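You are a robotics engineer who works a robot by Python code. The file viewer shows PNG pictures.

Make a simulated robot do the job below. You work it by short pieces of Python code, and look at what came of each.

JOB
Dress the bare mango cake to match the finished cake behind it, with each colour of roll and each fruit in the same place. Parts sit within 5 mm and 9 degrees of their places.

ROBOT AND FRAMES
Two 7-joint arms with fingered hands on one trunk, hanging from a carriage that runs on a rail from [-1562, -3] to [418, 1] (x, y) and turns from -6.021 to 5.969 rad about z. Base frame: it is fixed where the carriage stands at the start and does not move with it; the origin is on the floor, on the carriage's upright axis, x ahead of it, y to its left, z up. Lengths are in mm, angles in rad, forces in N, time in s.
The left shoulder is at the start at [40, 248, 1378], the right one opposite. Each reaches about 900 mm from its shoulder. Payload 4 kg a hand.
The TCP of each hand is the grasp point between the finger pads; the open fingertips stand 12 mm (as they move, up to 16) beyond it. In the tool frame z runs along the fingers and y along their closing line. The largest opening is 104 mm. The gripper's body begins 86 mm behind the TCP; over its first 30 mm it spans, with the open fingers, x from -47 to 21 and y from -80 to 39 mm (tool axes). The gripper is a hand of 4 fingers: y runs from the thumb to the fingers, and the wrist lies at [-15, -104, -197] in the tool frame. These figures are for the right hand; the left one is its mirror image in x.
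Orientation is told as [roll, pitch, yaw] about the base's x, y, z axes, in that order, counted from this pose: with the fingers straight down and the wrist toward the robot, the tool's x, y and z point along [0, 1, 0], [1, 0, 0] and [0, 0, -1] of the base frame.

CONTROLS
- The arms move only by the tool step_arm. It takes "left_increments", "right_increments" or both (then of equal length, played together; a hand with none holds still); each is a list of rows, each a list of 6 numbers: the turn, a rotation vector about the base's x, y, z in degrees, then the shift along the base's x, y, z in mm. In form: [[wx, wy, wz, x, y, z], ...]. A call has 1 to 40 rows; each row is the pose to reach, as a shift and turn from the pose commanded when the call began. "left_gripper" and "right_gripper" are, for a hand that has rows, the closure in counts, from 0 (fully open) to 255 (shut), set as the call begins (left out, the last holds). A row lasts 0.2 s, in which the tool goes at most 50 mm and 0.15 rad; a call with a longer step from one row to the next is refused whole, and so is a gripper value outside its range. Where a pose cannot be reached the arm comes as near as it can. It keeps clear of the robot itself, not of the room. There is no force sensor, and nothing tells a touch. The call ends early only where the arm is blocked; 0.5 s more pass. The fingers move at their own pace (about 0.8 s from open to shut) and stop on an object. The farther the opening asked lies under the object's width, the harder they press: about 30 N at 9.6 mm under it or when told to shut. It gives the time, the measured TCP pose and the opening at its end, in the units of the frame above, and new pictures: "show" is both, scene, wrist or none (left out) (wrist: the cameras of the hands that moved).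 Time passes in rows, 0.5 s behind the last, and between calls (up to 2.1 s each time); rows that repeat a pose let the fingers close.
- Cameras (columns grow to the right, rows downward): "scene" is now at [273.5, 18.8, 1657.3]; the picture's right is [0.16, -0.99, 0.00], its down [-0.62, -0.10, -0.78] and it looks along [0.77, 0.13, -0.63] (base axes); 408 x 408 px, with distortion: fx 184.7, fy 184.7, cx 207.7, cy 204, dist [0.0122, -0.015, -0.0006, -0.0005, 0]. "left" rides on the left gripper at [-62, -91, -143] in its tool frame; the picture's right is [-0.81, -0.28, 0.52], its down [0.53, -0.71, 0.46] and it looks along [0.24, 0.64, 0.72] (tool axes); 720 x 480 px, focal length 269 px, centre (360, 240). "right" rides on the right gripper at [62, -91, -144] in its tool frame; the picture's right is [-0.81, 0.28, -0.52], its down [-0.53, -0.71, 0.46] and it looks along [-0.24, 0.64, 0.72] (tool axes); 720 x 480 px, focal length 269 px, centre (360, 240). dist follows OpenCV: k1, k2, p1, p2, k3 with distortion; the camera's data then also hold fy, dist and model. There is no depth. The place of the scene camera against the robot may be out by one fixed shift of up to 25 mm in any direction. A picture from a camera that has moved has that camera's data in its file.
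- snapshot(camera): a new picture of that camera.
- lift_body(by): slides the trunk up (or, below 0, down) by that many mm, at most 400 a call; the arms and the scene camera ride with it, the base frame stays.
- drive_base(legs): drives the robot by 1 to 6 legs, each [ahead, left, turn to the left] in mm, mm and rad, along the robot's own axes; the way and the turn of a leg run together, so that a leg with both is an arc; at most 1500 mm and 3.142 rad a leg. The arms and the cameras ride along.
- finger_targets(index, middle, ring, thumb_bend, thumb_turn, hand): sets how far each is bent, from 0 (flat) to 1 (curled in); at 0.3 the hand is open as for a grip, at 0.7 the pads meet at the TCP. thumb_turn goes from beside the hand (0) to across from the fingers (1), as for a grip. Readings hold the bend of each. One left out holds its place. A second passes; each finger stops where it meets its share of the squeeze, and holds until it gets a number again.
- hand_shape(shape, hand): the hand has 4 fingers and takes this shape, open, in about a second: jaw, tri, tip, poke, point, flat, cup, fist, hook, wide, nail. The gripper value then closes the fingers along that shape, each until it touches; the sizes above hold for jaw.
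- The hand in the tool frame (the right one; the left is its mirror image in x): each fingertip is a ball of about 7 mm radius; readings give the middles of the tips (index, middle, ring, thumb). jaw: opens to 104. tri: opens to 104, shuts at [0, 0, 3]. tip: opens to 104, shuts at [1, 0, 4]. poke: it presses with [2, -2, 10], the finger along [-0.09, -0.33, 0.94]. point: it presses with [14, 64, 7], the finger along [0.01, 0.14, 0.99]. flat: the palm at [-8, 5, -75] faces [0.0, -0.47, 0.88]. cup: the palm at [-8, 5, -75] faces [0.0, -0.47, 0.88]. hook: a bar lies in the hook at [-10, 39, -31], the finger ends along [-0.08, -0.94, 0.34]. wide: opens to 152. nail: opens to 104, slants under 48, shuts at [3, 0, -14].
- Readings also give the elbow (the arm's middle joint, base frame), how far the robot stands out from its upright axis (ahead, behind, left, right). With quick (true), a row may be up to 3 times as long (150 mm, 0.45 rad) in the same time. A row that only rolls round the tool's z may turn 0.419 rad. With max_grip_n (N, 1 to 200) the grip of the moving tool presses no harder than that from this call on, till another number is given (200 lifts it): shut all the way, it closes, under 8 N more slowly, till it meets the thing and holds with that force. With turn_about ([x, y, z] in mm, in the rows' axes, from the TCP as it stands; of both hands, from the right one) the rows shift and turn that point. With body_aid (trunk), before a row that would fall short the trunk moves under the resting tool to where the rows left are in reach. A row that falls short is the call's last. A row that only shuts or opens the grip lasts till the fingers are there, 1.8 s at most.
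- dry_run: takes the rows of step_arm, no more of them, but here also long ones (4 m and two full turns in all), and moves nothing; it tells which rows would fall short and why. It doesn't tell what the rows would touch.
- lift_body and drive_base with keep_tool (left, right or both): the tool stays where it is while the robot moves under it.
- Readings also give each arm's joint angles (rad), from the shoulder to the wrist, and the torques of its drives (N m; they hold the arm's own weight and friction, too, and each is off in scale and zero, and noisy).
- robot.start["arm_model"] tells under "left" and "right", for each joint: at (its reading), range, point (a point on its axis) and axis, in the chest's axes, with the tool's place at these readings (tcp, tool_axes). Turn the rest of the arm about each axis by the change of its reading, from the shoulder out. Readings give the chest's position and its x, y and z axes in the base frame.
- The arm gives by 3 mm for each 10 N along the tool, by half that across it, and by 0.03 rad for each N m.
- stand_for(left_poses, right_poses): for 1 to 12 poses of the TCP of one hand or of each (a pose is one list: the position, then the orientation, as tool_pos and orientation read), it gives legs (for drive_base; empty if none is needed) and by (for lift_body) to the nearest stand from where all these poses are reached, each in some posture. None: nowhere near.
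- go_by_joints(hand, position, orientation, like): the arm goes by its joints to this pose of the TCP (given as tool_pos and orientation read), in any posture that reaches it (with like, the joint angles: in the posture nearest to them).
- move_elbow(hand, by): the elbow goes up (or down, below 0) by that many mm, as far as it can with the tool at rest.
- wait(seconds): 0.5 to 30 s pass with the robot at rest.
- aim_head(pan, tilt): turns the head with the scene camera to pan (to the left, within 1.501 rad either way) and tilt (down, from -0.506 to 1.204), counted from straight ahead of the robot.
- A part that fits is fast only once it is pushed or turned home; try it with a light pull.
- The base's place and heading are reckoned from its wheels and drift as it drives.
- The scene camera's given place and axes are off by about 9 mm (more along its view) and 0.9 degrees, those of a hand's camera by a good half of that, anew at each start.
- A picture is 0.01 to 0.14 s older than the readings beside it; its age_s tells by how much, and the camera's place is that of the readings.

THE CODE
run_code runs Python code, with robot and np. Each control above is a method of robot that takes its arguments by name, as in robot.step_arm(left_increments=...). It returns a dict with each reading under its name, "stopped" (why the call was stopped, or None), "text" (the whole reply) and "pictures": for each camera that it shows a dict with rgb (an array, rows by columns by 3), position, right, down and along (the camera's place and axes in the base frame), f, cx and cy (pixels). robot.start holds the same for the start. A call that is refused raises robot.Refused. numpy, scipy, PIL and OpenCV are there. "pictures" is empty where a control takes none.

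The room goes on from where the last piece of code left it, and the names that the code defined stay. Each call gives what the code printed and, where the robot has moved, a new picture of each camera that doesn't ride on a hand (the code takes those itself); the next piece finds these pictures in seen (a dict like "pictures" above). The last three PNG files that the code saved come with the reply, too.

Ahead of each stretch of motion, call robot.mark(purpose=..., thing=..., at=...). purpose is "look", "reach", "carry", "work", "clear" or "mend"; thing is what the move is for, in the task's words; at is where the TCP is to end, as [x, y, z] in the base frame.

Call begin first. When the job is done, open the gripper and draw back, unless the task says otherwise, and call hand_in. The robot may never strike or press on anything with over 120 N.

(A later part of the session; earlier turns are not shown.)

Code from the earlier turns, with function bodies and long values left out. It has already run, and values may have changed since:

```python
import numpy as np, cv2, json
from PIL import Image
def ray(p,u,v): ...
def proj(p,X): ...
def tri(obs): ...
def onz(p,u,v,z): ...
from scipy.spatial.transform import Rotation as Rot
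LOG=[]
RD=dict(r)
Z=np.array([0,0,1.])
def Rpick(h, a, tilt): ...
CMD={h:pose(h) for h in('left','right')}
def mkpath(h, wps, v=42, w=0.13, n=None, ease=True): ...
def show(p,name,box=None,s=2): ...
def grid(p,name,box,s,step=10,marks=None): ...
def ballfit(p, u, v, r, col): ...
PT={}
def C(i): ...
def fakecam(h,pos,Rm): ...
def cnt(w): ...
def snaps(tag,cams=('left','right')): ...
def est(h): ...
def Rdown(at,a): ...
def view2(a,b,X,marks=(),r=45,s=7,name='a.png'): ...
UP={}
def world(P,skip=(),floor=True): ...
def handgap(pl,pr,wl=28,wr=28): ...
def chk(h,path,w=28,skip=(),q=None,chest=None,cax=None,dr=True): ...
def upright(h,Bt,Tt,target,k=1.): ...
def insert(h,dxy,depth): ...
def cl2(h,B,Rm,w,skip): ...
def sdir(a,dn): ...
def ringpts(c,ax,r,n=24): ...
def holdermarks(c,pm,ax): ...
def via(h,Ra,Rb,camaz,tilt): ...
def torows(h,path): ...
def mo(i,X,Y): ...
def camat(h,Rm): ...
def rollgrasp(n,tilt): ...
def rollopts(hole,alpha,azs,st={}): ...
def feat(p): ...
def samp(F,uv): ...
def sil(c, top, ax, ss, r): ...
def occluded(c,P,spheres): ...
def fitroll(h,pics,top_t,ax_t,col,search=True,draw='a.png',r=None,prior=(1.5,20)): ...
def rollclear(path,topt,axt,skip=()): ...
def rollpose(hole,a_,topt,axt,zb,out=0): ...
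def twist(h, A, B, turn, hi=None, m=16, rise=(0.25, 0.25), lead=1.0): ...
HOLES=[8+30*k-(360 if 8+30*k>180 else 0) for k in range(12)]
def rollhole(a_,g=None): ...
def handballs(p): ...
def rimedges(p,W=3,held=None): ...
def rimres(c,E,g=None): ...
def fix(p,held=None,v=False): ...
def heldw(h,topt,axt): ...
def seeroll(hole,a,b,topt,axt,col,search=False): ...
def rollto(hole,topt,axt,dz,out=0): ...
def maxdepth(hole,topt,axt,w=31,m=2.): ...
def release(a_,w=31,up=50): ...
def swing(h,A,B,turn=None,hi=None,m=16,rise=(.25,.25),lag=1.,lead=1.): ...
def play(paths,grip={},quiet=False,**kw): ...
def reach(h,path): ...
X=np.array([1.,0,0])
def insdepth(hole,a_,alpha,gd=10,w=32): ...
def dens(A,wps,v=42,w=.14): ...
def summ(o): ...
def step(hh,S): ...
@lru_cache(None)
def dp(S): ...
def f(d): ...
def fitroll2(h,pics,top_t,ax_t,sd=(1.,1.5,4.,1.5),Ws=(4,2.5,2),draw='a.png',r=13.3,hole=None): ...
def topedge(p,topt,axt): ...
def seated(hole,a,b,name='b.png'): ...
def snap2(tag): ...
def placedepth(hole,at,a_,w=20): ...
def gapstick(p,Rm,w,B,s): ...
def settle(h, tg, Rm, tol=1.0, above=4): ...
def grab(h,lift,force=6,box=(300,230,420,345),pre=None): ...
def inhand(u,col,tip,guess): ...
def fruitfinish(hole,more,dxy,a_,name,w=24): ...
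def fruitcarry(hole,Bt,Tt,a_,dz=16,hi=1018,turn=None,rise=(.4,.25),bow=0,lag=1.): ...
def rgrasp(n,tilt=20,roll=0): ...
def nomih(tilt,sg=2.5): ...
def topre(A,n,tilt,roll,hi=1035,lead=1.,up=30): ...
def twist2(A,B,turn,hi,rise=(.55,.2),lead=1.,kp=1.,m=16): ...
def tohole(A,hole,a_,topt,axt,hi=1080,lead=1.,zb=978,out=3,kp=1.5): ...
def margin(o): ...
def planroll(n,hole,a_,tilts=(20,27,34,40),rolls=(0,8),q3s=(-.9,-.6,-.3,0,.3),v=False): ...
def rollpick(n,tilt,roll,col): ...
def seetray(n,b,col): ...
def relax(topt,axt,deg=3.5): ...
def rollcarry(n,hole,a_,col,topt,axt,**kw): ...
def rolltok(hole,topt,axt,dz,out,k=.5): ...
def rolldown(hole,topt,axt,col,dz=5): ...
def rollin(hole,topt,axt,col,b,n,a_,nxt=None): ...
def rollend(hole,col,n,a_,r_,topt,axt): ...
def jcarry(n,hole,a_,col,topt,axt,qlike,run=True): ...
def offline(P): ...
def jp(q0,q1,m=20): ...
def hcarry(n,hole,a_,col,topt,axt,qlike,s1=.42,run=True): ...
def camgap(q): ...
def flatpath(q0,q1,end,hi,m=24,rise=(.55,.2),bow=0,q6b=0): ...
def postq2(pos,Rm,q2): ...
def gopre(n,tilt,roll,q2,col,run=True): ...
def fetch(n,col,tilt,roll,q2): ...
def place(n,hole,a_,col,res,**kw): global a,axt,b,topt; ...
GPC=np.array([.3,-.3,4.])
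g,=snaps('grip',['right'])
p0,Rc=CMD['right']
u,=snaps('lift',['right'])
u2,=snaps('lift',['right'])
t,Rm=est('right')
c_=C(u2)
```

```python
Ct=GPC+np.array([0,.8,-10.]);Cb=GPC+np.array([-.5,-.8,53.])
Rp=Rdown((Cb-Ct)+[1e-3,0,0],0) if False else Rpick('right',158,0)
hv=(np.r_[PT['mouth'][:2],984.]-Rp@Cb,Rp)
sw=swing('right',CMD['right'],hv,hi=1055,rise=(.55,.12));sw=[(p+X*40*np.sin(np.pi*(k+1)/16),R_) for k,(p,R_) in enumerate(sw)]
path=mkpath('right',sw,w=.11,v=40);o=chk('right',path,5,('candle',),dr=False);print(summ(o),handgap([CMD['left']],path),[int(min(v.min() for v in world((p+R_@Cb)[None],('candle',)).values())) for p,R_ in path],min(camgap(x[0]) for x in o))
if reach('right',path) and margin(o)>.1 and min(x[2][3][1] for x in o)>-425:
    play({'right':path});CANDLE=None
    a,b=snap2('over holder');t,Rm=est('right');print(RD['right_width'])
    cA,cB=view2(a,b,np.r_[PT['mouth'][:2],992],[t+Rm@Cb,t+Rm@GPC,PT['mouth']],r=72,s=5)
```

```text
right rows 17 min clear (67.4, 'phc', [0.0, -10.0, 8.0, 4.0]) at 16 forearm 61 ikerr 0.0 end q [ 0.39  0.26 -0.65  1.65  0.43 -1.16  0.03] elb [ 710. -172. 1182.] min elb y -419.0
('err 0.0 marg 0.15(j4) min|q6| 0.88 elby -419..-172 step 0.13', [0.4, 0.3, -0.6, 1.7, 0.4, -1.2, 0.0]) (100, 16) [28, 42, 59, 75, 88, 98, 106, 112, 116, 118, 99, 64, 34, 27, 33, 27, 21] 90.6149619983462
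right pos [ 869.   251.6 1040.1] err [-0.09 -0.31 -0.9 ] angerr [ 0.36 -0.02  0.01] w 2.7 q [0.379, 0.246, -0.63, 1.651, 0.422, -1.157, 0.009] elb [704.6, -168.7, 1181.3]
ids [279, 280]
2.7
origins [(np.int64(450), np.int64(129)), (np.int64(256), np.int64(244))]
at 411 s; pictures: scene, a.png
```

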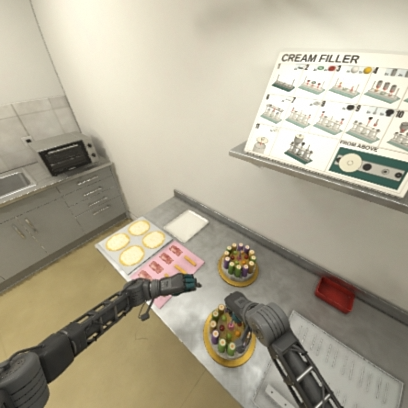

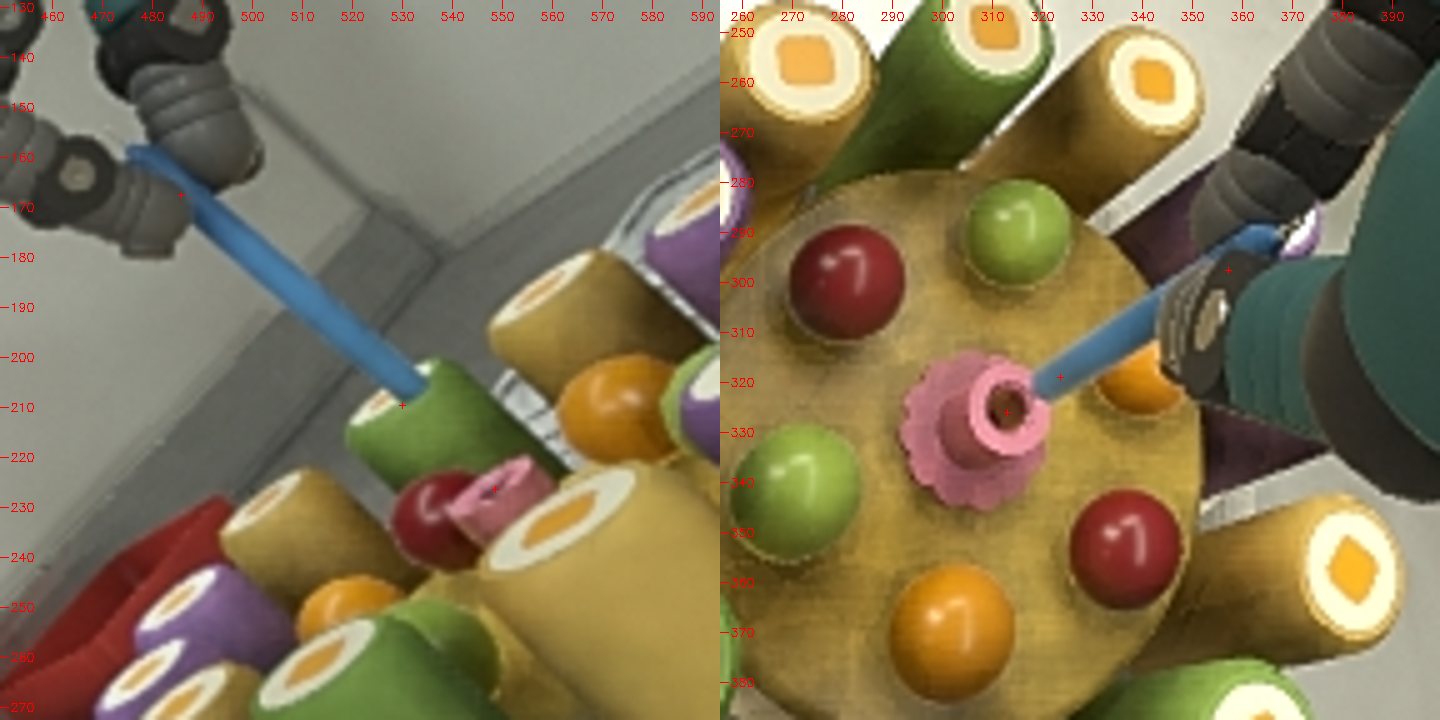

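```python
def blue(p):
    f=p['rgb'].astype(np.float32);return (f[...,2]-f[...,0])/(f.sum(2)+30)
def candleline(p,P0,P1,lo,hi):
    c=C(p);B_=blue(p);A0,A1=proj(c,P0),proj(c,P1)
    for it in range(2):
        d=(A1-A0)/np.linalg.norm(A1-A0);nn=np.array([-d[1],d[0]]);tt=np.arange(-8,8.01,.25);pts=[]
        for s in np.linspace(lo,hi,30):
            m_=A0+(A1-A0)*s;pr=samp(B_,(m_+tt[:,None]*nn)[None])[0];pk=pr.max()
            if pk<.1: continue
            ii=np.nonzero(pr>.4*pk)[0];w_=(ii[-1]-ii[0])*.25
            if ii[0]>0 and ii[-1]<len(tt)-1: pts.append((*(m_+nn*(tt[ii[0]]+tt[ii[-1]])/2),w_,s))
        pts=np.array(pts);pts=pts[np.abs(pts[:,2]-np.median(pts[:,2]))<1.1];k=np.polyfit(pts[:,3],pts[:,:2],1);A0,A1=k[1],k[0]+k[1]
    d=(A1-A0)/np.linalg.norm(A1-A0);tt=np.arange(-10,10,.1);pr=samp(B_,(A1+tt[:,None]*d)[None])[0];e=tt[np.nonzero(pr>.4*np.median(pr[:30]))[0][-1]]
    return A0,A1,A1+e*d,np.median(pts[:,2])
def seecandle(a,b,Cg,Cb,endcam=0):
    t,Rm=est('right');P0,P1=t+Rm@Cg,t+Rm@Cb;la=candleline(a,P0,P1,.22,.9);lb=candleline(b,P0,P1,.5,.88)
    ns=[];ds=[]
    for p,l in((a,la),(b,lb)):
        c=C(p);n_=np.cross(ray(c,*l[0])[1],ray(c,*l[1])[1]);n_/=np.linalg.norm(n_);ns.append(n_);ds.append(n_@c['position'])
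    s=np.cross(*ns);s/=np.linalg.norm(s);s*=-np.sign(s[2]);Gp=np.linalg.solve(np.array([*ns,s]),[*ds,s@P0]);Ls=[]
    for p,l in((a,la),(b,lb)):
        o_,d_=ray(C(p),*l[2]);v=o_-Gp;v-=(v@s)*s;v/=np.linalg.norm(v);k=np.linalg.lstsq(np.c_[s,-d_],o_-(Gp+2.7*v),rcond=None)[0];Ls.append(k[0])
    print('axis',s,'lean %.1f'%np.degrees(np.arccos(-s[2])),'len',np.round(Ls,1),'widths',la[3],lb[3],'grip in tool',Rm.T@(Gp-t))
    return Rm.T@(Gp-t),Rm.T@(Gp+s*Ls[endcam]-t)
Cg,Cb=seecandle(a,b,GPC,Cb+[0,-2,1]);t,Rm=est('right');print(t+Rm@Cb-PT['mouth'])
mk_=list(ringpts(PT['mouth'],Z,3.5,12))+list(ringpts(PT['mouth'],Z,7,16))+list(ringpts(t+Rm@Cb,Rm@(Cb-Cg)/np.linalg.norm(Cb-Cg),3,8))
cA,cB=view2(a,b,PT['mouth']+[0,0,8],mk_,r=26,s=14)
```

```text
axis [-0.04 -0.04 -1.  ] lean 3.3 len [52.4 50.1] widths 7.0 5.5 grip in tool [ 0.87 -0.24  3.99]
[-2.45 -0.79 21.67]
origins [(np.int64(515), np.int64(193)), (np.int64(290), np.int64(297))]
at 411 s; pictures: a.png
```

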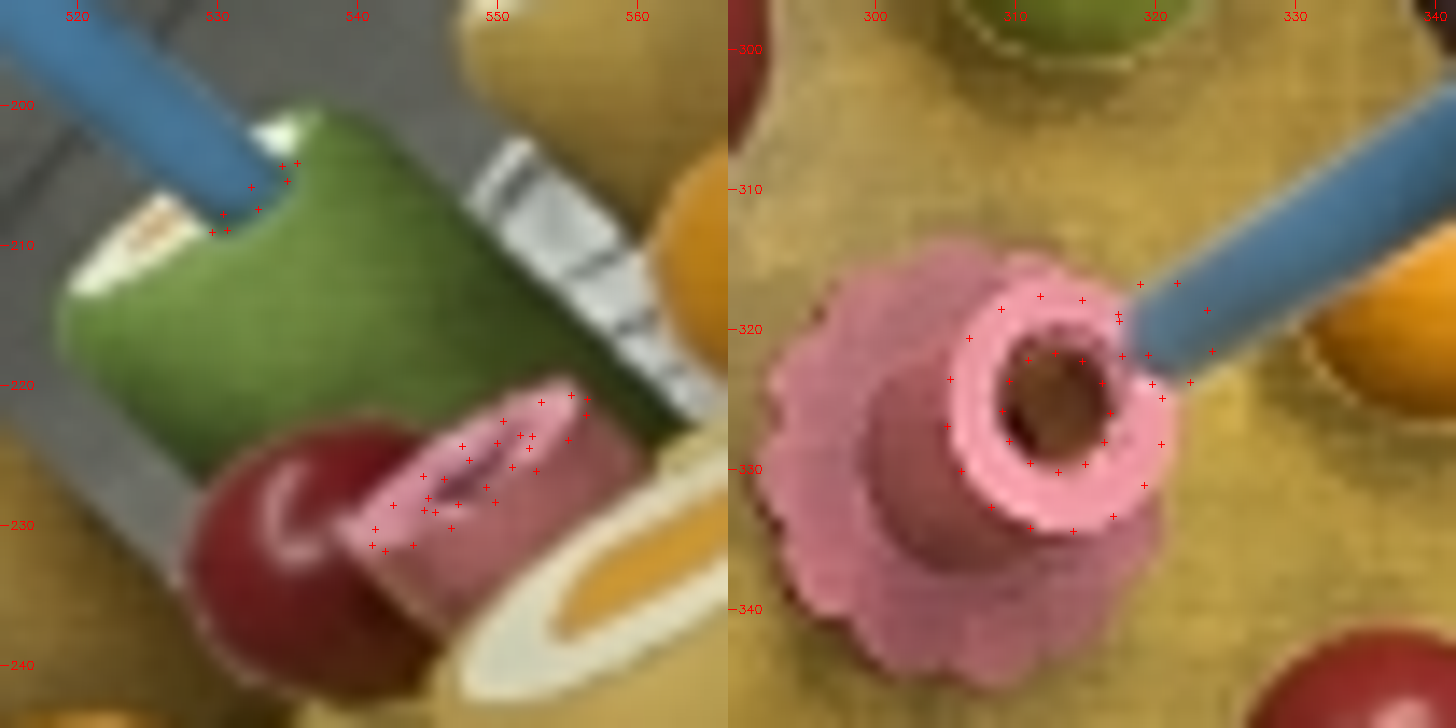

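```python
M_,e_=tri([(C(a),*cA(459,455)),(C(b),*cB(1064,405))]);print(M_,e_,M_-PT['mouth']);mouthL=cA(459,455)
PT['mouth2']=M_
play({'right':mkpath('right',[upright('right',Cg,Cb,M_+[0,0,12]),upright('right',Cg,Cb,M_+[0,0,3.5])],v=6)})
a,b=snap2('at mouth');Cg,Cb2=seecandle(a,b,Cg,Cb);t,Rm=est('right');print(t+Rm@Cb2-M_,t+Rm@Cb-M_)
mk_=list(ringpts(M_,Z,7.3,16))+list(ringpts(t+Rm@Cb2,Z,2.5,8))
cA,cB=view2(a,b,M_+[0,0,4],mk_,r=22,s=16)
```

```text
[868.75 250.87 963.29] [0.0, 0.0] [-0.12  0.06  1.56]
right pos [ 867.7  250.3 1024.7] err [-1.57  0.03  0.2 ] angerr [ 0.09 -0.04  0.03] w 2.7 q [0.333, 0.262, -0.635, 1.653, 0.391, -1.065, 0.0] elb [696.0, -181.9, 1177.2]
ids [281, 282]
axis [-0. -0. -1.] lean 0.1 len [52.1 44.2] widths 7.75 5.5 grip in tool [ 0.55 -0.01  4.01]
[-0.47 -0.    5.28] [-0.86 -0.29  4.93]
origins [(np.int64(521), np.int64(199)), (np.int64(299), np.int64(298))]
at 413 s; pictures: scene, a.png
```

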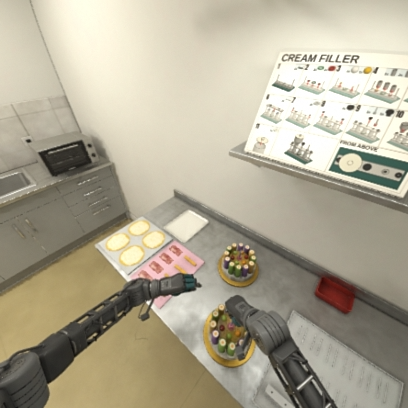

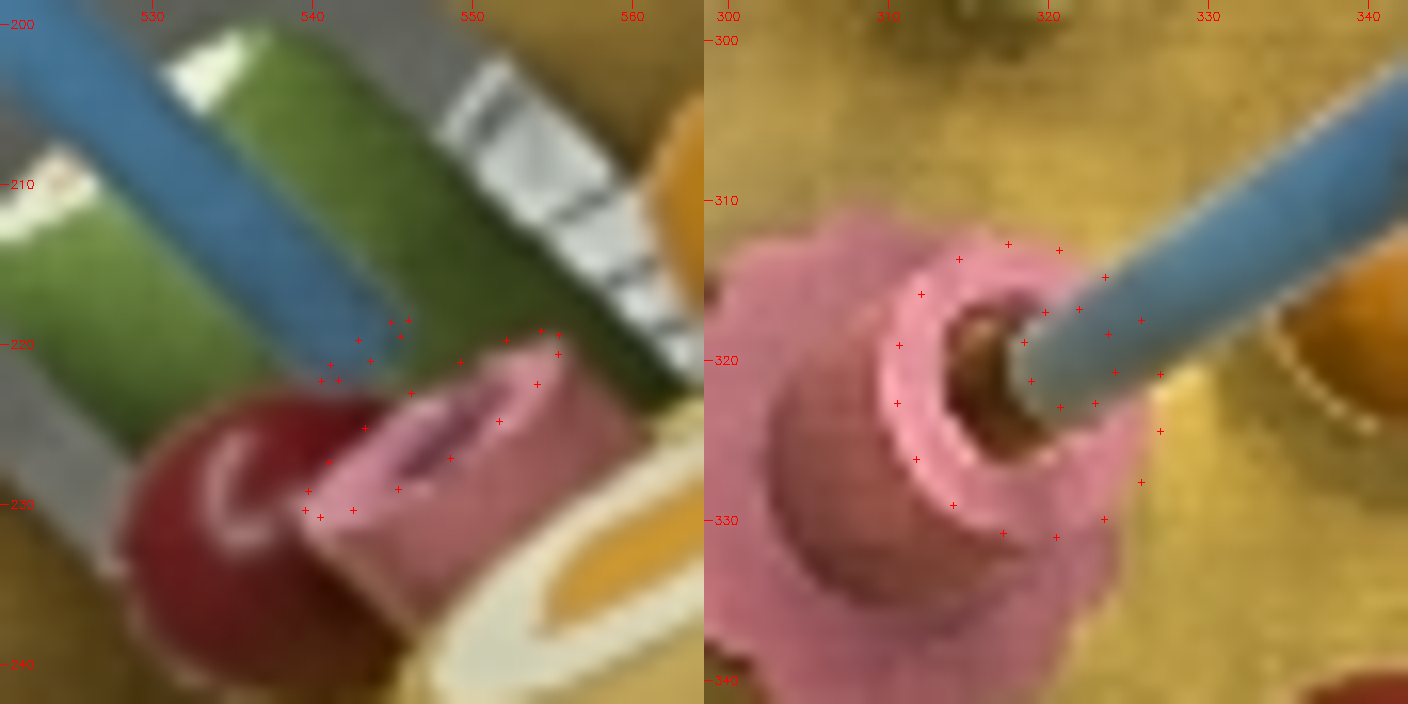

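```python
M2,e_=tri([(C(a),*cA(432,436)),(C(b),*cB(1014,383))]);d=M2-(t+Rm@Cb2);print(M2-M_,e_,d);Cb=Cb2
p0,Rc=CMD['right'];dd=np.r_[d[:2],0]*.8;h_=-d[2]
play({'right':[(p0+dd-Z*z,Rc) for z in(1.5,h_,h_+3.5,h_+7)]},quiet=True)
a,b=snap2('in holder');Cg2,Cb3=seecandle(a,b,Cg,Cg+(Cb-Cg)*.83);t,Rm=est('right');print(t+Rm@Cb-M2,RD['right_width'])
cA,cB=view2(a,b,M2+[0,0,25],[M2,t+Rm@Cg,t+Rm@(Cg-(Cb-Cg)*10/52)],r=56,s=6.4)
```

```text
[-0.35  0.54 -0.56] [0.3, 0.3] [ 0.12  0.55 -5.84]
ids [283, 284]
axis [ 0.01 -0.02 -1.  ] lean 1.5 len [43.4 40.1] widths 6.75 5.25 grip in tool [ 1.5  -0.4   3.98]
[-0.09  0.4  -8.28] 3.4
origins [(np.int64(470), np.int64(149)), (np.int64(286), np.int64(250))]
at 414 s; pictures: scene, a.png
```

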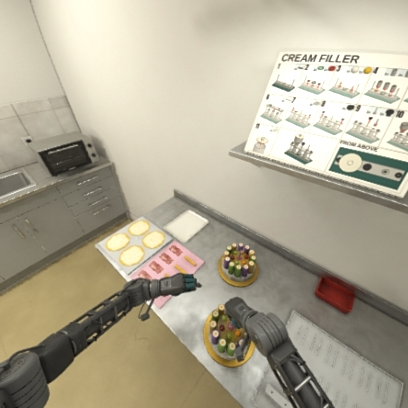

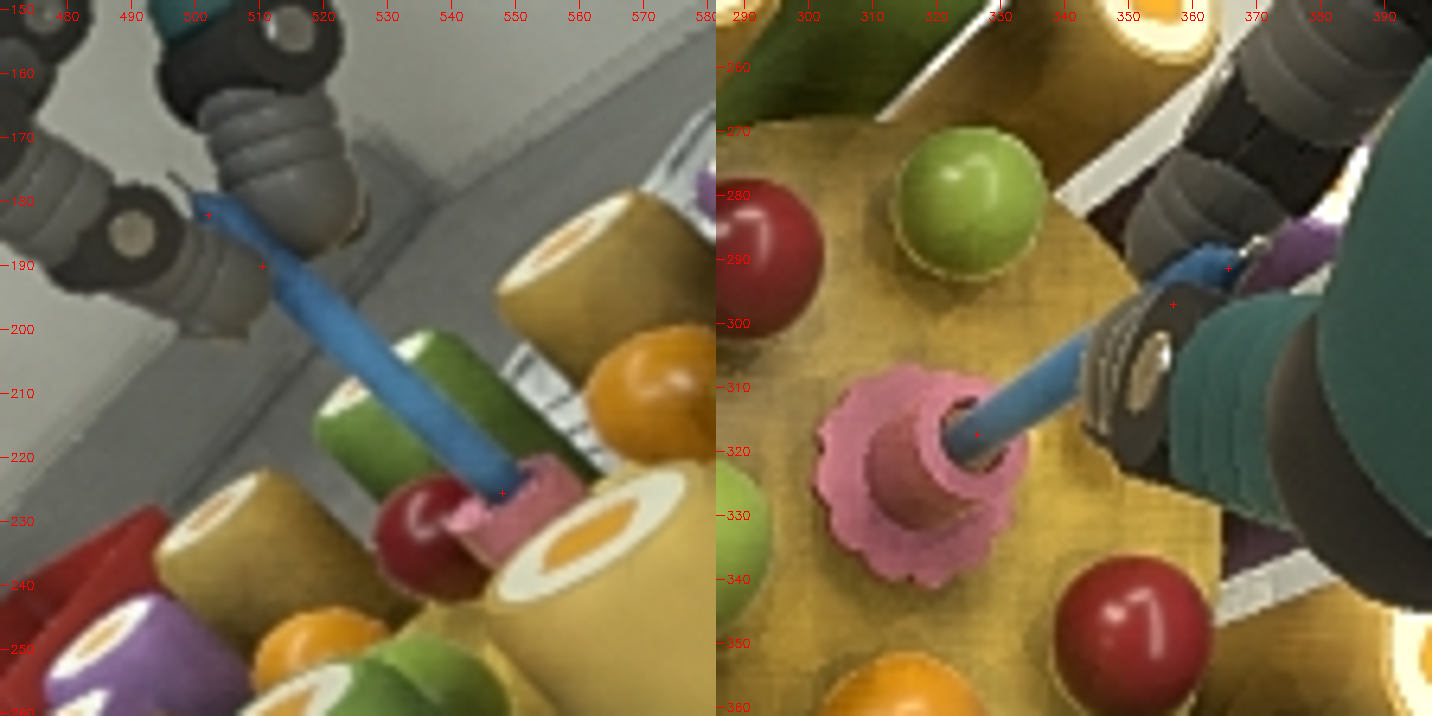

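```python
a0_,b0_=a,b;t0_=est('right')[0]
def ctop(p,guess):
    # blue end of the candle along its axis in the picture
    c=C(p);B_=blue(p);zs=np.arange(-8,10,.1);best_=-99
    for off in(-1,-.5,0,.5,1):
        v=np.cross(Z,guess-c['position']);v/=np.linalg.norm(v);pr=samp(B_,proj(c,guess+off*v+zs[:,None]*Z)[None])[0];ii=np.nonzero(pr>.1)[0]
        if len(ii): best_=max(best_,zs[ii[-1]])
    return guess[2]+best_
z0=ctop(a,t+Rm@Cg+Z*10)
p0,Rc=CMD['right'];play({'right':[(p0-Z*z,Rc) for z in(2.5,5,7)]},quiet=True)
a,b=snap2('home');t,Rm=est('right');z1=ctop(a,t+Rm@Cg+Z*11);print('hand moved',t-t0_,'candle top',z0,z1,'above cake',z1-942.2,RD['right_width'])
cA,cB=view2(a,b,M2+[0,0,25],[M2,t+Rm@Cg,t+Rm@(Cg-(Cb-Cg)*10/52)],r=56,s=6.4)
```

```text
ids [285, 286]
hand moved [ 0.8  -1.14 -6.03] candle top 1019.126576060309 1012.8013877688486 above cake 70.60138776884855 3.5
origins [(np.int64(470), np.int64(148)), (np.int64(290), np.int64(246))]
at 415 s; pictures: scene, a.png
```

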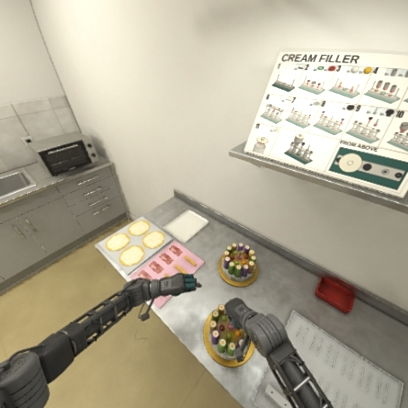

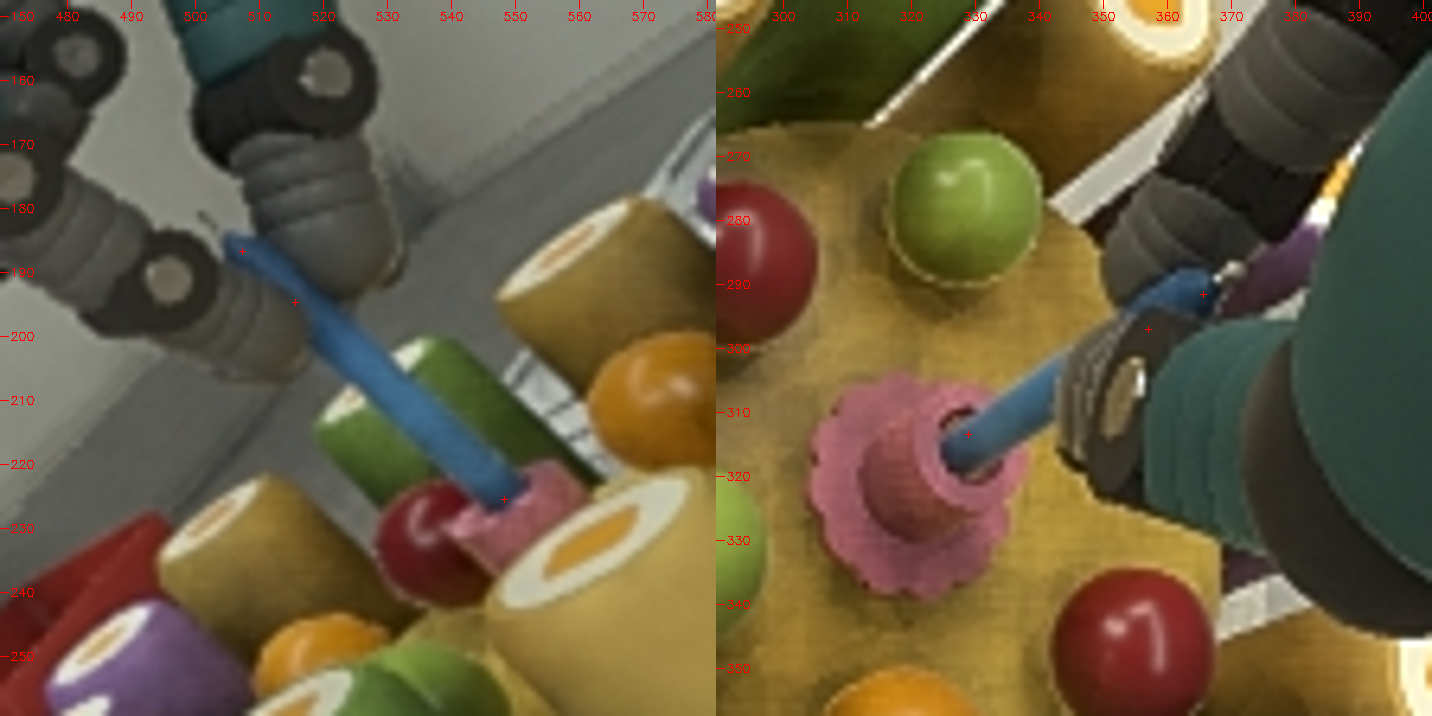

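```python
p0,Rc=CMD['right'];robot.mark(purpose='clear',thing='candle',at=(p0+[0,0,70]).round(1).tolist())
play({'right':[CMD['right']]},grip={'right':cnt(24)},quiet=True)
play({'right':[(p0+Z*z,Rc) for z in(6,22,46,70)]})
a,b=snap2('candle done');cA,cB=view2(a,b,M2+[0,0,25],[M2,M2+[0,0,50]],r=60,s=6)
la=candleline(a,M2+[0,0,50],M2+[0,0,2],.1,.9);lb=candleline(b,M2+[0,0,50],M2+[0,0,2],.1,.85)
ns=[np.cross(ray(C(p),*l[0])[1],ray(C(p),*l[1])[1]) for p,l in((a,la),(b,lb))];s=np.cross(*ns);s/=np.linalg.norm(s);s*=np.sign(s[2]);print(s,'lean',np.degrees(np.arccos(s[2])),'top',ctop(a,M2+s*48)-942.2)
show(b,'b.png',None,1.8)
```

```text
right pos [ 869.2  250.3 1075.6] err [-0.17 -0.4   0.94] angerr [-0.04 -0.05 -0.03] w 27.0 q [0.375, 0.269, -0.614, 1.752, 0.412, -1.192, 0.028] elb [707.4, -176.4, 1180.8]
ids [287, 288]
origins [(np.int64(466), np.int64(145)), (np.int64(244), np.int64(269))]
[ 0. -0.  1.] lean 0.27747529110375335 top 71.21999077923181
at 418 s; pictures: scene, a.png, b.png
```

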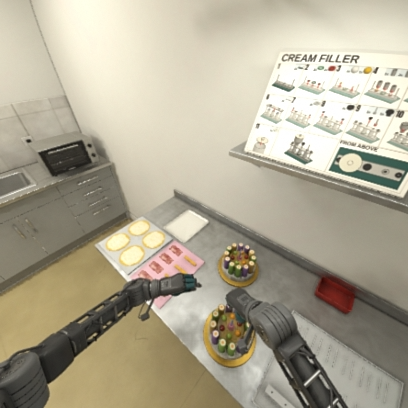

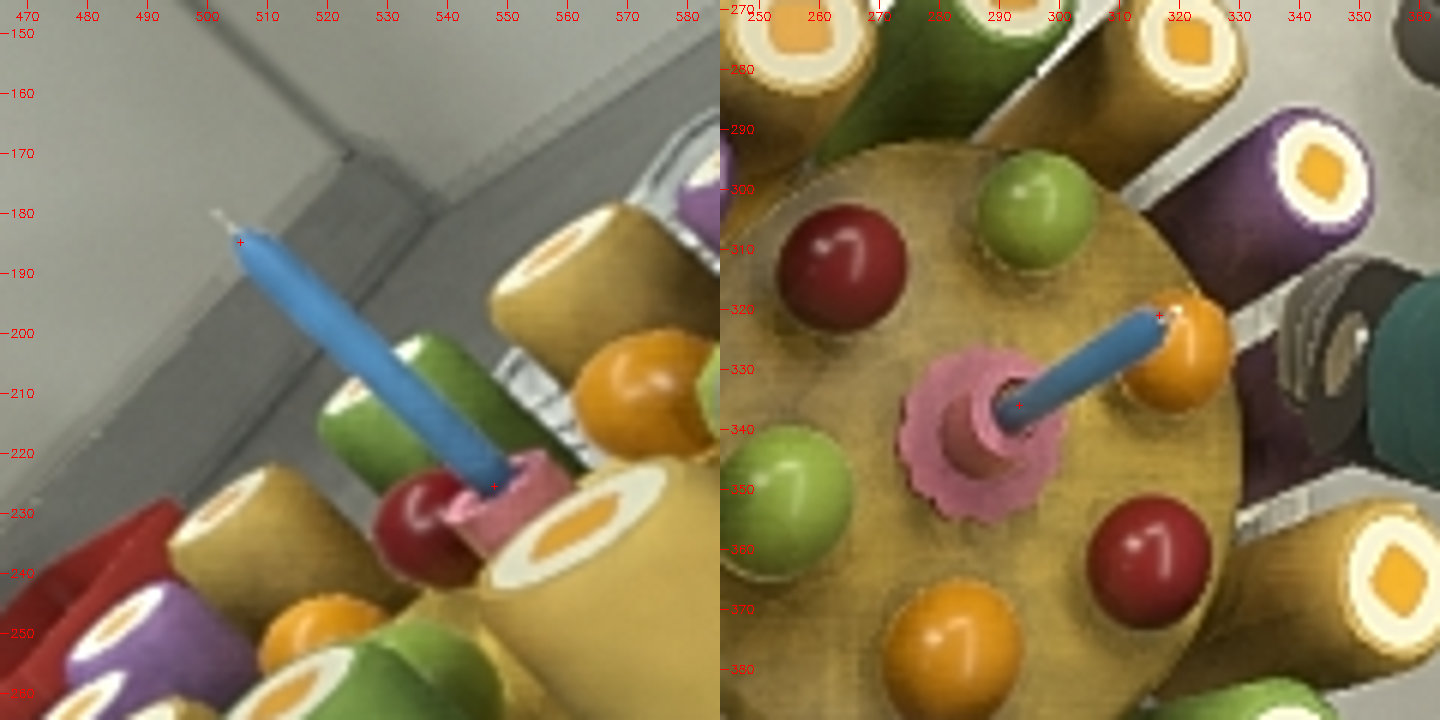

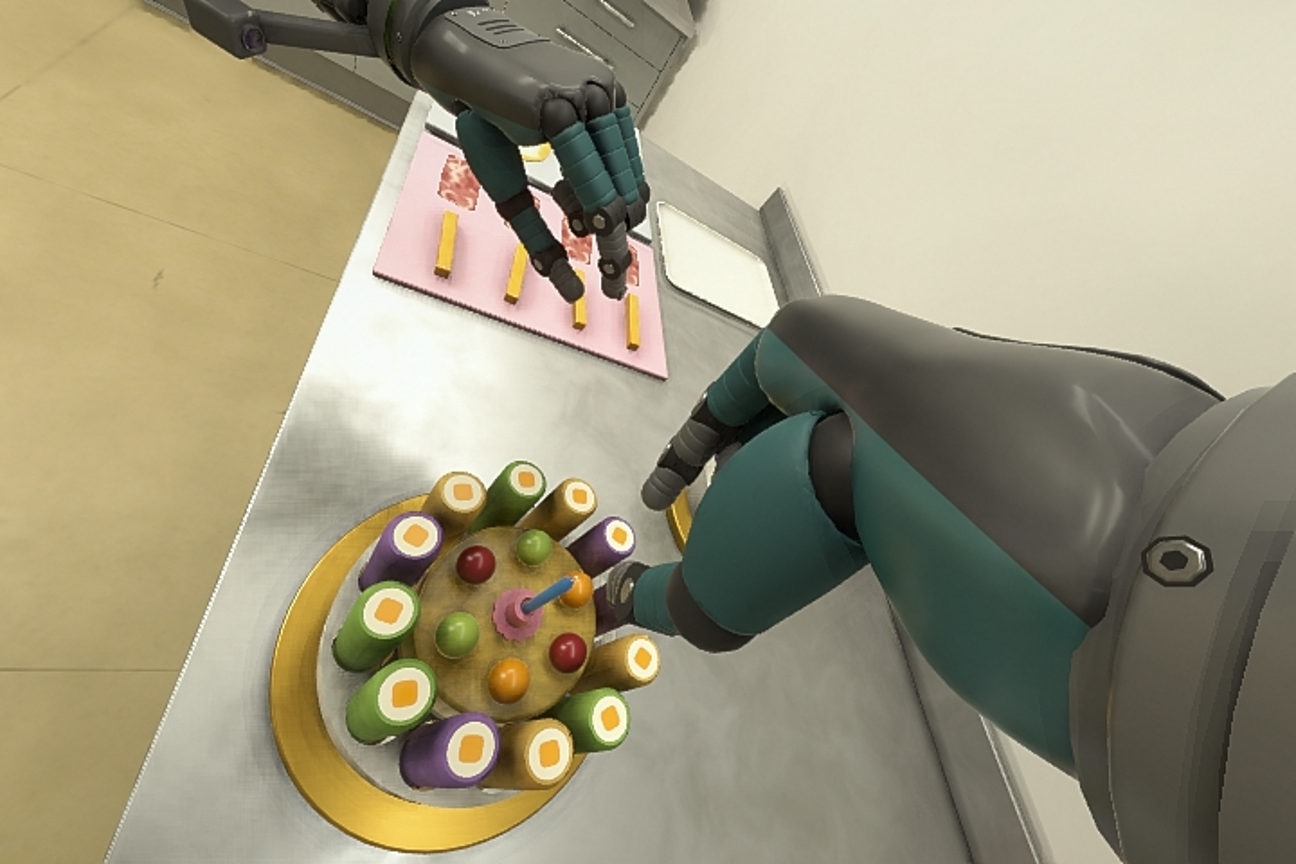

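```python
MC=np.array([1141.5,386.5,942.2]);pts_=np.vstack([ringpts(c+[0,0,30],Z,85,16) for c in(PT['hc'],MC)]);best_=[]
for pos in([880,90,1170],[900,60,1200],[850,60,1180],[930,100,1190],[950,120,1220]):
    for a2 in range(90,200,10):
        for tilt in range(-60,11,10):
            Rm=Rpick('right',a2,tilt);c=fakecam('right',pos,Rm);uv=proj(c,pts_)
            ok=(uv[:,0]>15)&(uv[:,0]<700)&(uv[:,1]>10)&(uv[:,1]<470)&((uv[:,0]<332)|(uv[:,1]<155))&((pts_-c['position'])@c['along']>50)
            if ok.all(): best_.append((round(float(np.degrees(Rot.from_matrix(Rm@CMD['right'][1].T).magnitude()))),pos,a2,tilt,c['position'].round().tolist(),proj(c,MC).round().tolist(),proj(c,PT['hc']).round().tolist()))
best_.sort(key=lambda x:x[0])
for x in best_[:12]: print(x)
```

```text
(34, [850, 60, 1180], 130, -20, [717.0, 85.0, 1292.0], [314.0, 119.0], [185.0, 167.0])
(35, [900, 60, 1200], 140, -30, [751.0, 73.0, 1292.0], [303.0, 125.0], [138.0, 131.0])
(38, [900, 60, 1200], 120, 0, [795.0, 69.0, 1341.0], [284.0, 145.0], [166.0, 246.0])
(38, [930, 100, 1190], 120, 0, [825.0, 109.0, 1331.0], [283.0, 159.0], [154.0, 278.0])
(38, [950, 120, 1220], 120, 0, [845.0, 129.0, 1361.0], [275.0, 179.0], [144.0, 307.0])
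(39, [880, 90, 1170], 120, -10, [764.0, 120.0, 1298.0], [292.0, 124.0], [166.0, 222.0])
(39, [850, 60, 1180], 120, -10, [734.0, 90.0, 1308.0], [294.0, 114.0], [180.0, 199.0])
(40, [950, 120, 1220], 170, -40, [800.0, 59.0, 1289.0], [299.0, 206.0], [128.0, 132.0])
(41, [850, 60, 1180], 130, -30, [705.0, 99.0, 1272.0], [305.0, 97.0], [163.0, 131.0])
(43, [850, 60, 1180], 120, -20, [723.0, 108.0, 1292.0], [285.0, 89.0], [153.0, 164.0])
(48, [880, 90, 1170], 110, 0, [779.0, 117.0, 1311.0], [270.0, 132.0], [172.0, 261.0])
(48, [900, 60, 1200], 110, 0, [799.0, 87.0, 1341.0], [248.0, 134.0], [140.0, 261.0])
at 418 s; pictures: none, as the robot has not moved
```

```python
pr=mkpath('right',[(np.array([900,60,1200.]),Rpick('right',138,-28))],v=36,w=.1)
pl=mkpath('left',[(CMD['left'][0]+[-90,40,100],CMD['left'][1])],n=len(pr))
o=chk('right',pr,104,dr=False);print(summ(o));chk('left',pl,104,dr=False);print(handgap(pl,pr,104,104))
if reach('right',pr) and reach('left',pl):
    robot.mark(purpose='clear',thing='mango cake',at=[900,60,1200])
    play({'right':pr,'left':pl},grip={'right':0,'left':0})
    a,b=snaps('final');s_,=snaps('final',['scene']);c_=C(b);ims=[]
    for cc in(PT['hc'],MC):
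        u,v=proj(c_,cc+[0,0,10]).astype(int);r=int(110*269/((cc-c_['position'])@c_['along'])*1.15);ims.append(np.array(Image.fromarray(b['rgb']).crop((u-r,v-r,u+r,v+r)).resize((720,720),Image.BICUBIC)))
    Image.fromarray(np.hstack(ims)).save('a.png');show(b,'b.png',None,1.8);show(s_,'c.png',(170,215,300,385),6)
```

```text
right rows 8 min clear (98.6, 'up-112', [0.0, -69.0, 8.0, 4.0]) at 0 forearm 211 ikerr 0.0 end q [ 0.31  0.56 -0.55  2.32  0.04 -1.76  0.21] elb [ 730. -269. 1207.] min elb y -269.0
('err 0.0 marg 0.19(j4) min|q6| 1.23 elby -268..-185 step 0.10', [0.3, 0.6, -0.6, 2.3, 0.0, -1.8, 0.2])
left rows 8 min clear (117.4, 'up98', [-0.0, -63.0, 3.0, 8.0]) at 0 forearm 248 ikerr 0.0 end q [ 0.73  0.96 -1.16  1.37 -0.06  0.89  0.87] elb [ 294.  524. 1321.] min elb y 464.0
(68, 0)
right pos [ 898.    59.8 1200.8] err [-2.  -0.2  0.8] angerr [-0.13 -0.06 -0.16] w 98.9 q [0.311, 0.557, -0.552, 2.325, 0.033, -1.765, 0.202] elb [728.5, -267.9, 1205.6]
left pos [ 776.8  456.9 1140.4] err [ 1.5 -1.9  1. ] angerr [-0.   -0.09  0.09] w 93.1 q [0.723, 0.958, -1.154, 1.377, -0.072, 0.878, 0.871] elb [292.2, 523.7, 1319.0]
ids [289, 290]
ids [291]
at 422 s; pictures: scene, a.png, b.png, c.png
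```

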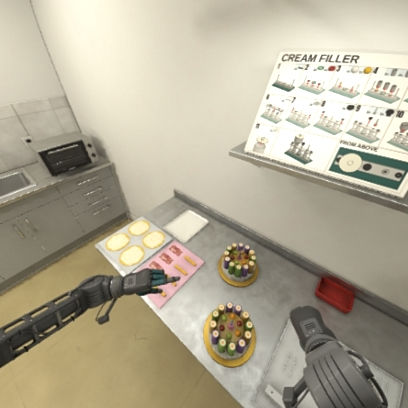

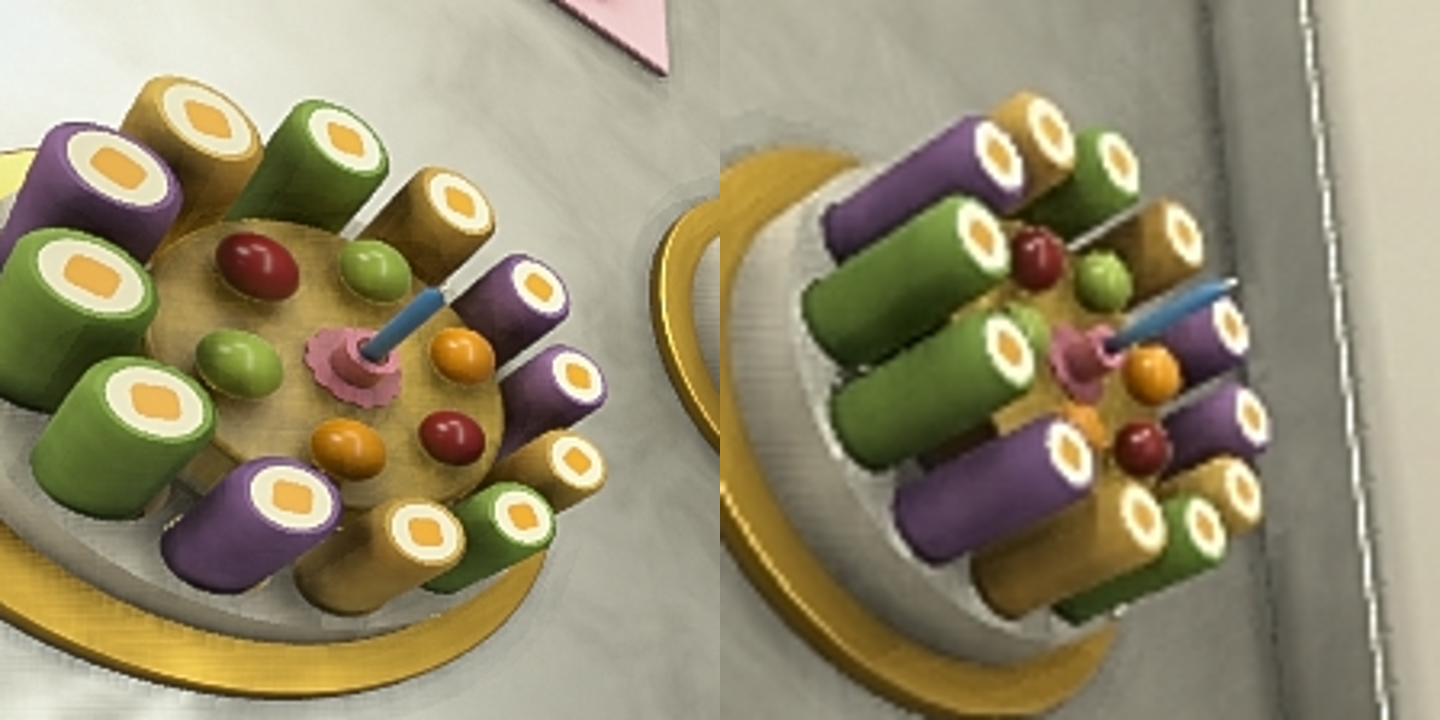

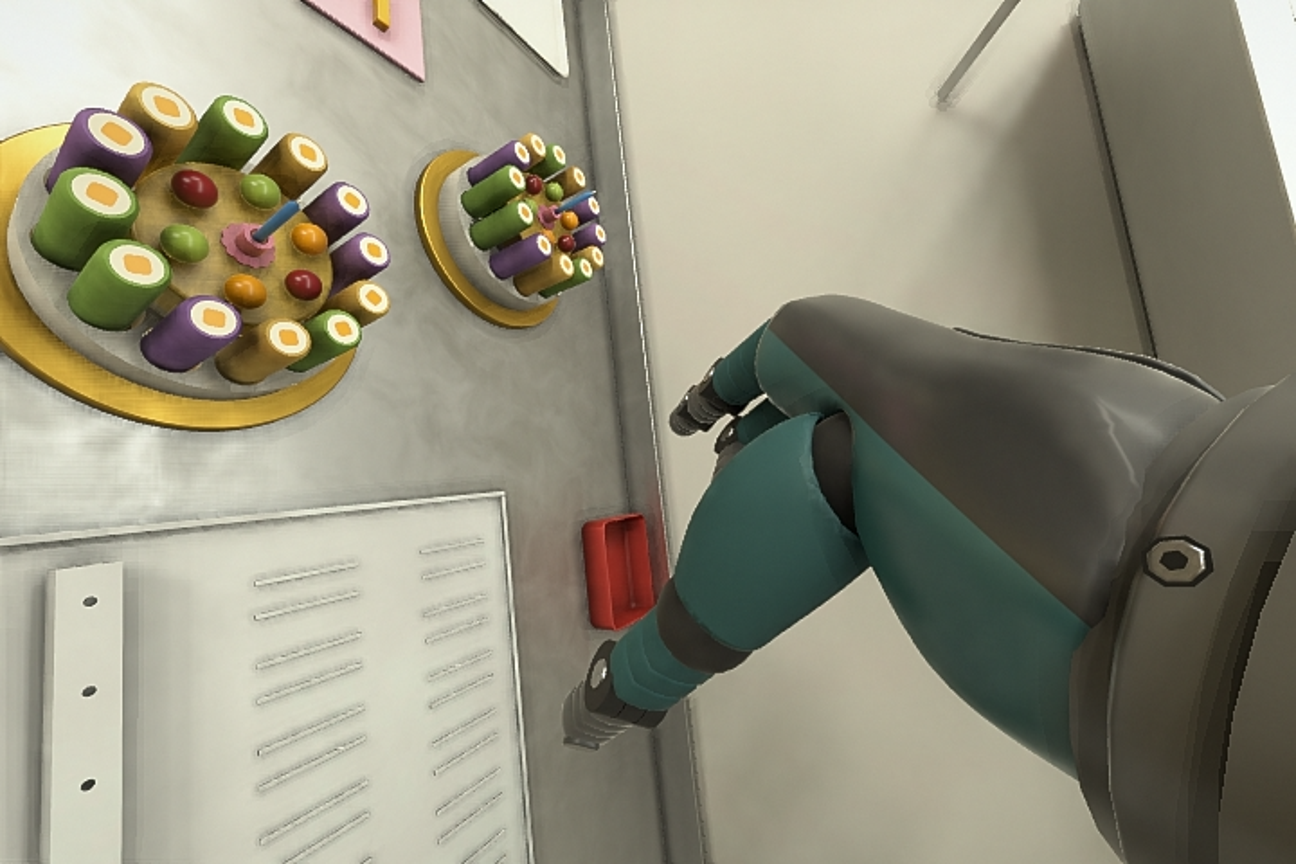

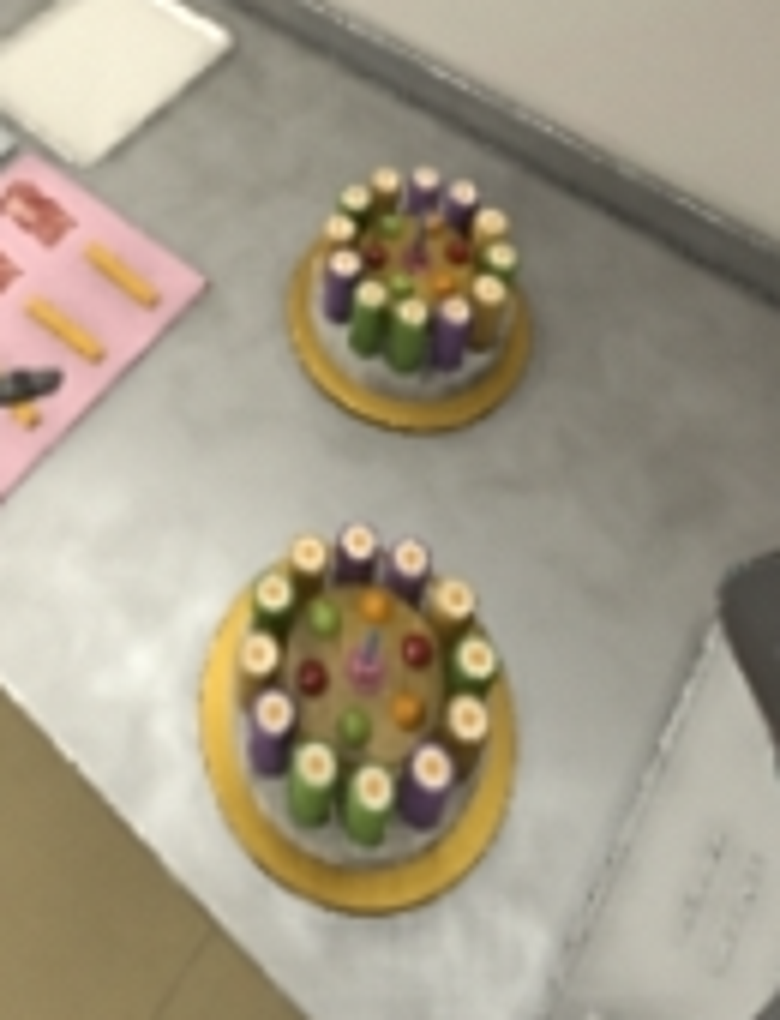

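```python
def fillc(p,Xw):
    c=C(p);u,v=proj(c,Xw);r=max(3,int(9*269/((Xw-c['position'])@c['along'])));f=p['rgb'].astype(float)
    from scipy.ndimage import label,binary_fill_holes
    x0,y0=int(u)-2*r,int(v)-2*r;w=f[y0:y0+4*r+1,x0:x0+4*r+1]
    if w.shape[:2]!=(4*r+1,4*r+1): return None
    wh=(w.min(2)>150)&(w[...,0]-w[...,2]>8);inn=binary_fill_holes(wh)&~wh;lb,k=label(inn)
    if not k: return None
    cs_=[(np.argwhere(lb==i+1).mean(0),(lb==i+1).sum()) for i in range(k)];cs_=[c_ for c_ in cs_ if c_[1]>6]
    if not cs_: return None
    m_=min(cs_,key=lambda c_:np.linalg.norm(c_[0]-2*r))[0];return x0+m_[1],y0+m_[0]
pics=[LOG[288],LOG[290],LOG[280],LOG[271],LOG[259],LOG[235],LOG[211]]
for hh in HOLES:
    Xw=np.r_[rollhole(hh)[:2],972.4];ob=[]
    for p in pics[:5]:
        q=fillc(p,Xw) if (Xw-C(p)['position'])@C(p)['along']>40 else None
        if q and np.hypot(*(np.array(q)-proj(C(p),Xw)))<5: ob.append((C(p),*q))
    if len(ob)>=2: X_,e_=tri(ob);print(hh,UP[hh],(X_-Xw).round(1),e_)
    else: print(hh,UP[hh],'one view',[(onz(*o_,972.4)-Xw).round(1) for o_ in ob])
for nme,cl_ in(('h0','o'),('h60','g'),('h120','r'),('h180','g'),('h240','o'),('h300','r')):
    Xw=PT[nme]+[0,0,9.9];ob=[]
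    for p in pics[:3]:
        c=C(p);r=9.7*269/np.linalg.norm(Xw-c['position'])*1.1
        try: q=ballfit(c,*proj(c,Xw),r,cl_);ob.append((c,*q[:2]))
        except Exception: pass
    print(nme,[(onz(*o_,Xw[2])-Xw).round(1)[:2].tolist() for o_ in ob])
c_=C(290);mk_=[]
for cc in(PT['hc'],MC):
    mk_+=[(*proj(c_,np.r_[rollhole(hh)[:2],972.4]-PT['hc']+cc),(0,0,255)) for hh in HOLES]+[(*proj(c_,PT[k]+[0,0,9.9]-PT['hc']+cc),(0,255,255)) for k in('h0','h60','h120','h180','h240','h300')]
grid(LOG[290],'a.png',(10,30,350,240),4.2,50,mk_);
```

```text
8 P one view [array([-2.2,  1.1,  0. ])]
38 P [-1.1  1.3 -1. ] [0.1, 0.6, 0.8, 0.9]
68 Y [-0.4  1.6 -0.7] [0.2, 0.6, 0.3, 0.6, 0.8]
98 G [ 0.2  1.6 -0.9] [0.2, 0.6, 0.3, 0.7, 0.7]
128 Y [-1.7  0.5 -0.8] [0.1, 0.7, 0.2, 0.6, 0.7]
158 P [0.6 0.9 0.2] [0.1, 0.5, 0.3, 0.3]
-172 G [-0.1  0.9 -0.5] [0.1, 0.6, 0.4, 0.5, 0.6]
-142 G [-1.6  0.8 -0.3] [0.1, 0.7, 0.3, 0.5, 0.6]
-112 P [-0.1  0.8 -0.3] [0.1, 0.7, 0.3, 0.5, 0.6]
-82 Y [ 0.3  1.  -0.7] [0.2, 0.7, 0.4, 0.3]
-52 G [-0.1 -0.3 -0.8] [0.3, 0.7, 0.4, 0.4]
-22 Y [ 0.6 -0.6 -1.1] [0.4, 0.8, 0.5, 0.4]
h0 [[0.4, 0.4], [0.9, 2.1], [0.7, -3.5]]
h60 [[1.6, 2.6], [0.4, 1.4], [1.6, 2.3]]
h120 [[0.9, 1.4], [0.4, 2.0], [1.2, 1.2]]
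h180 [[0.2, 0.3], [0.2, 0.8], [0.6, 0.2]]
h240 [[0.2, 0.0], [-0.1, 0.6], [0.4, 0.1]]
h300 [[0.2, 0.3], [-0.3, 0.9], [0.3, 0.3]]
at 422 s; pictures: a.png
```

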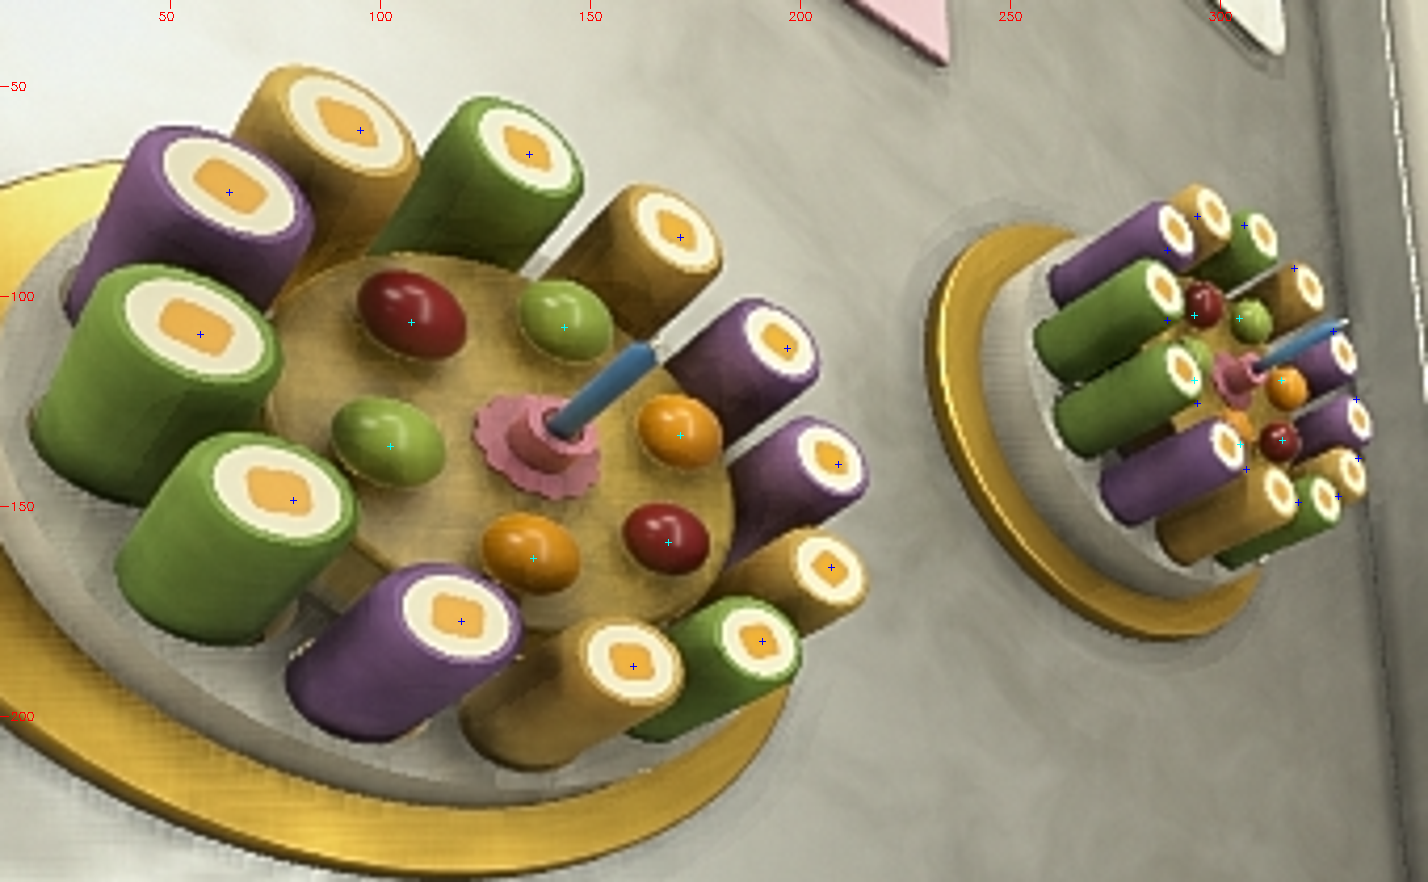

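Request:
hand_in()

```text
Handed in.
```

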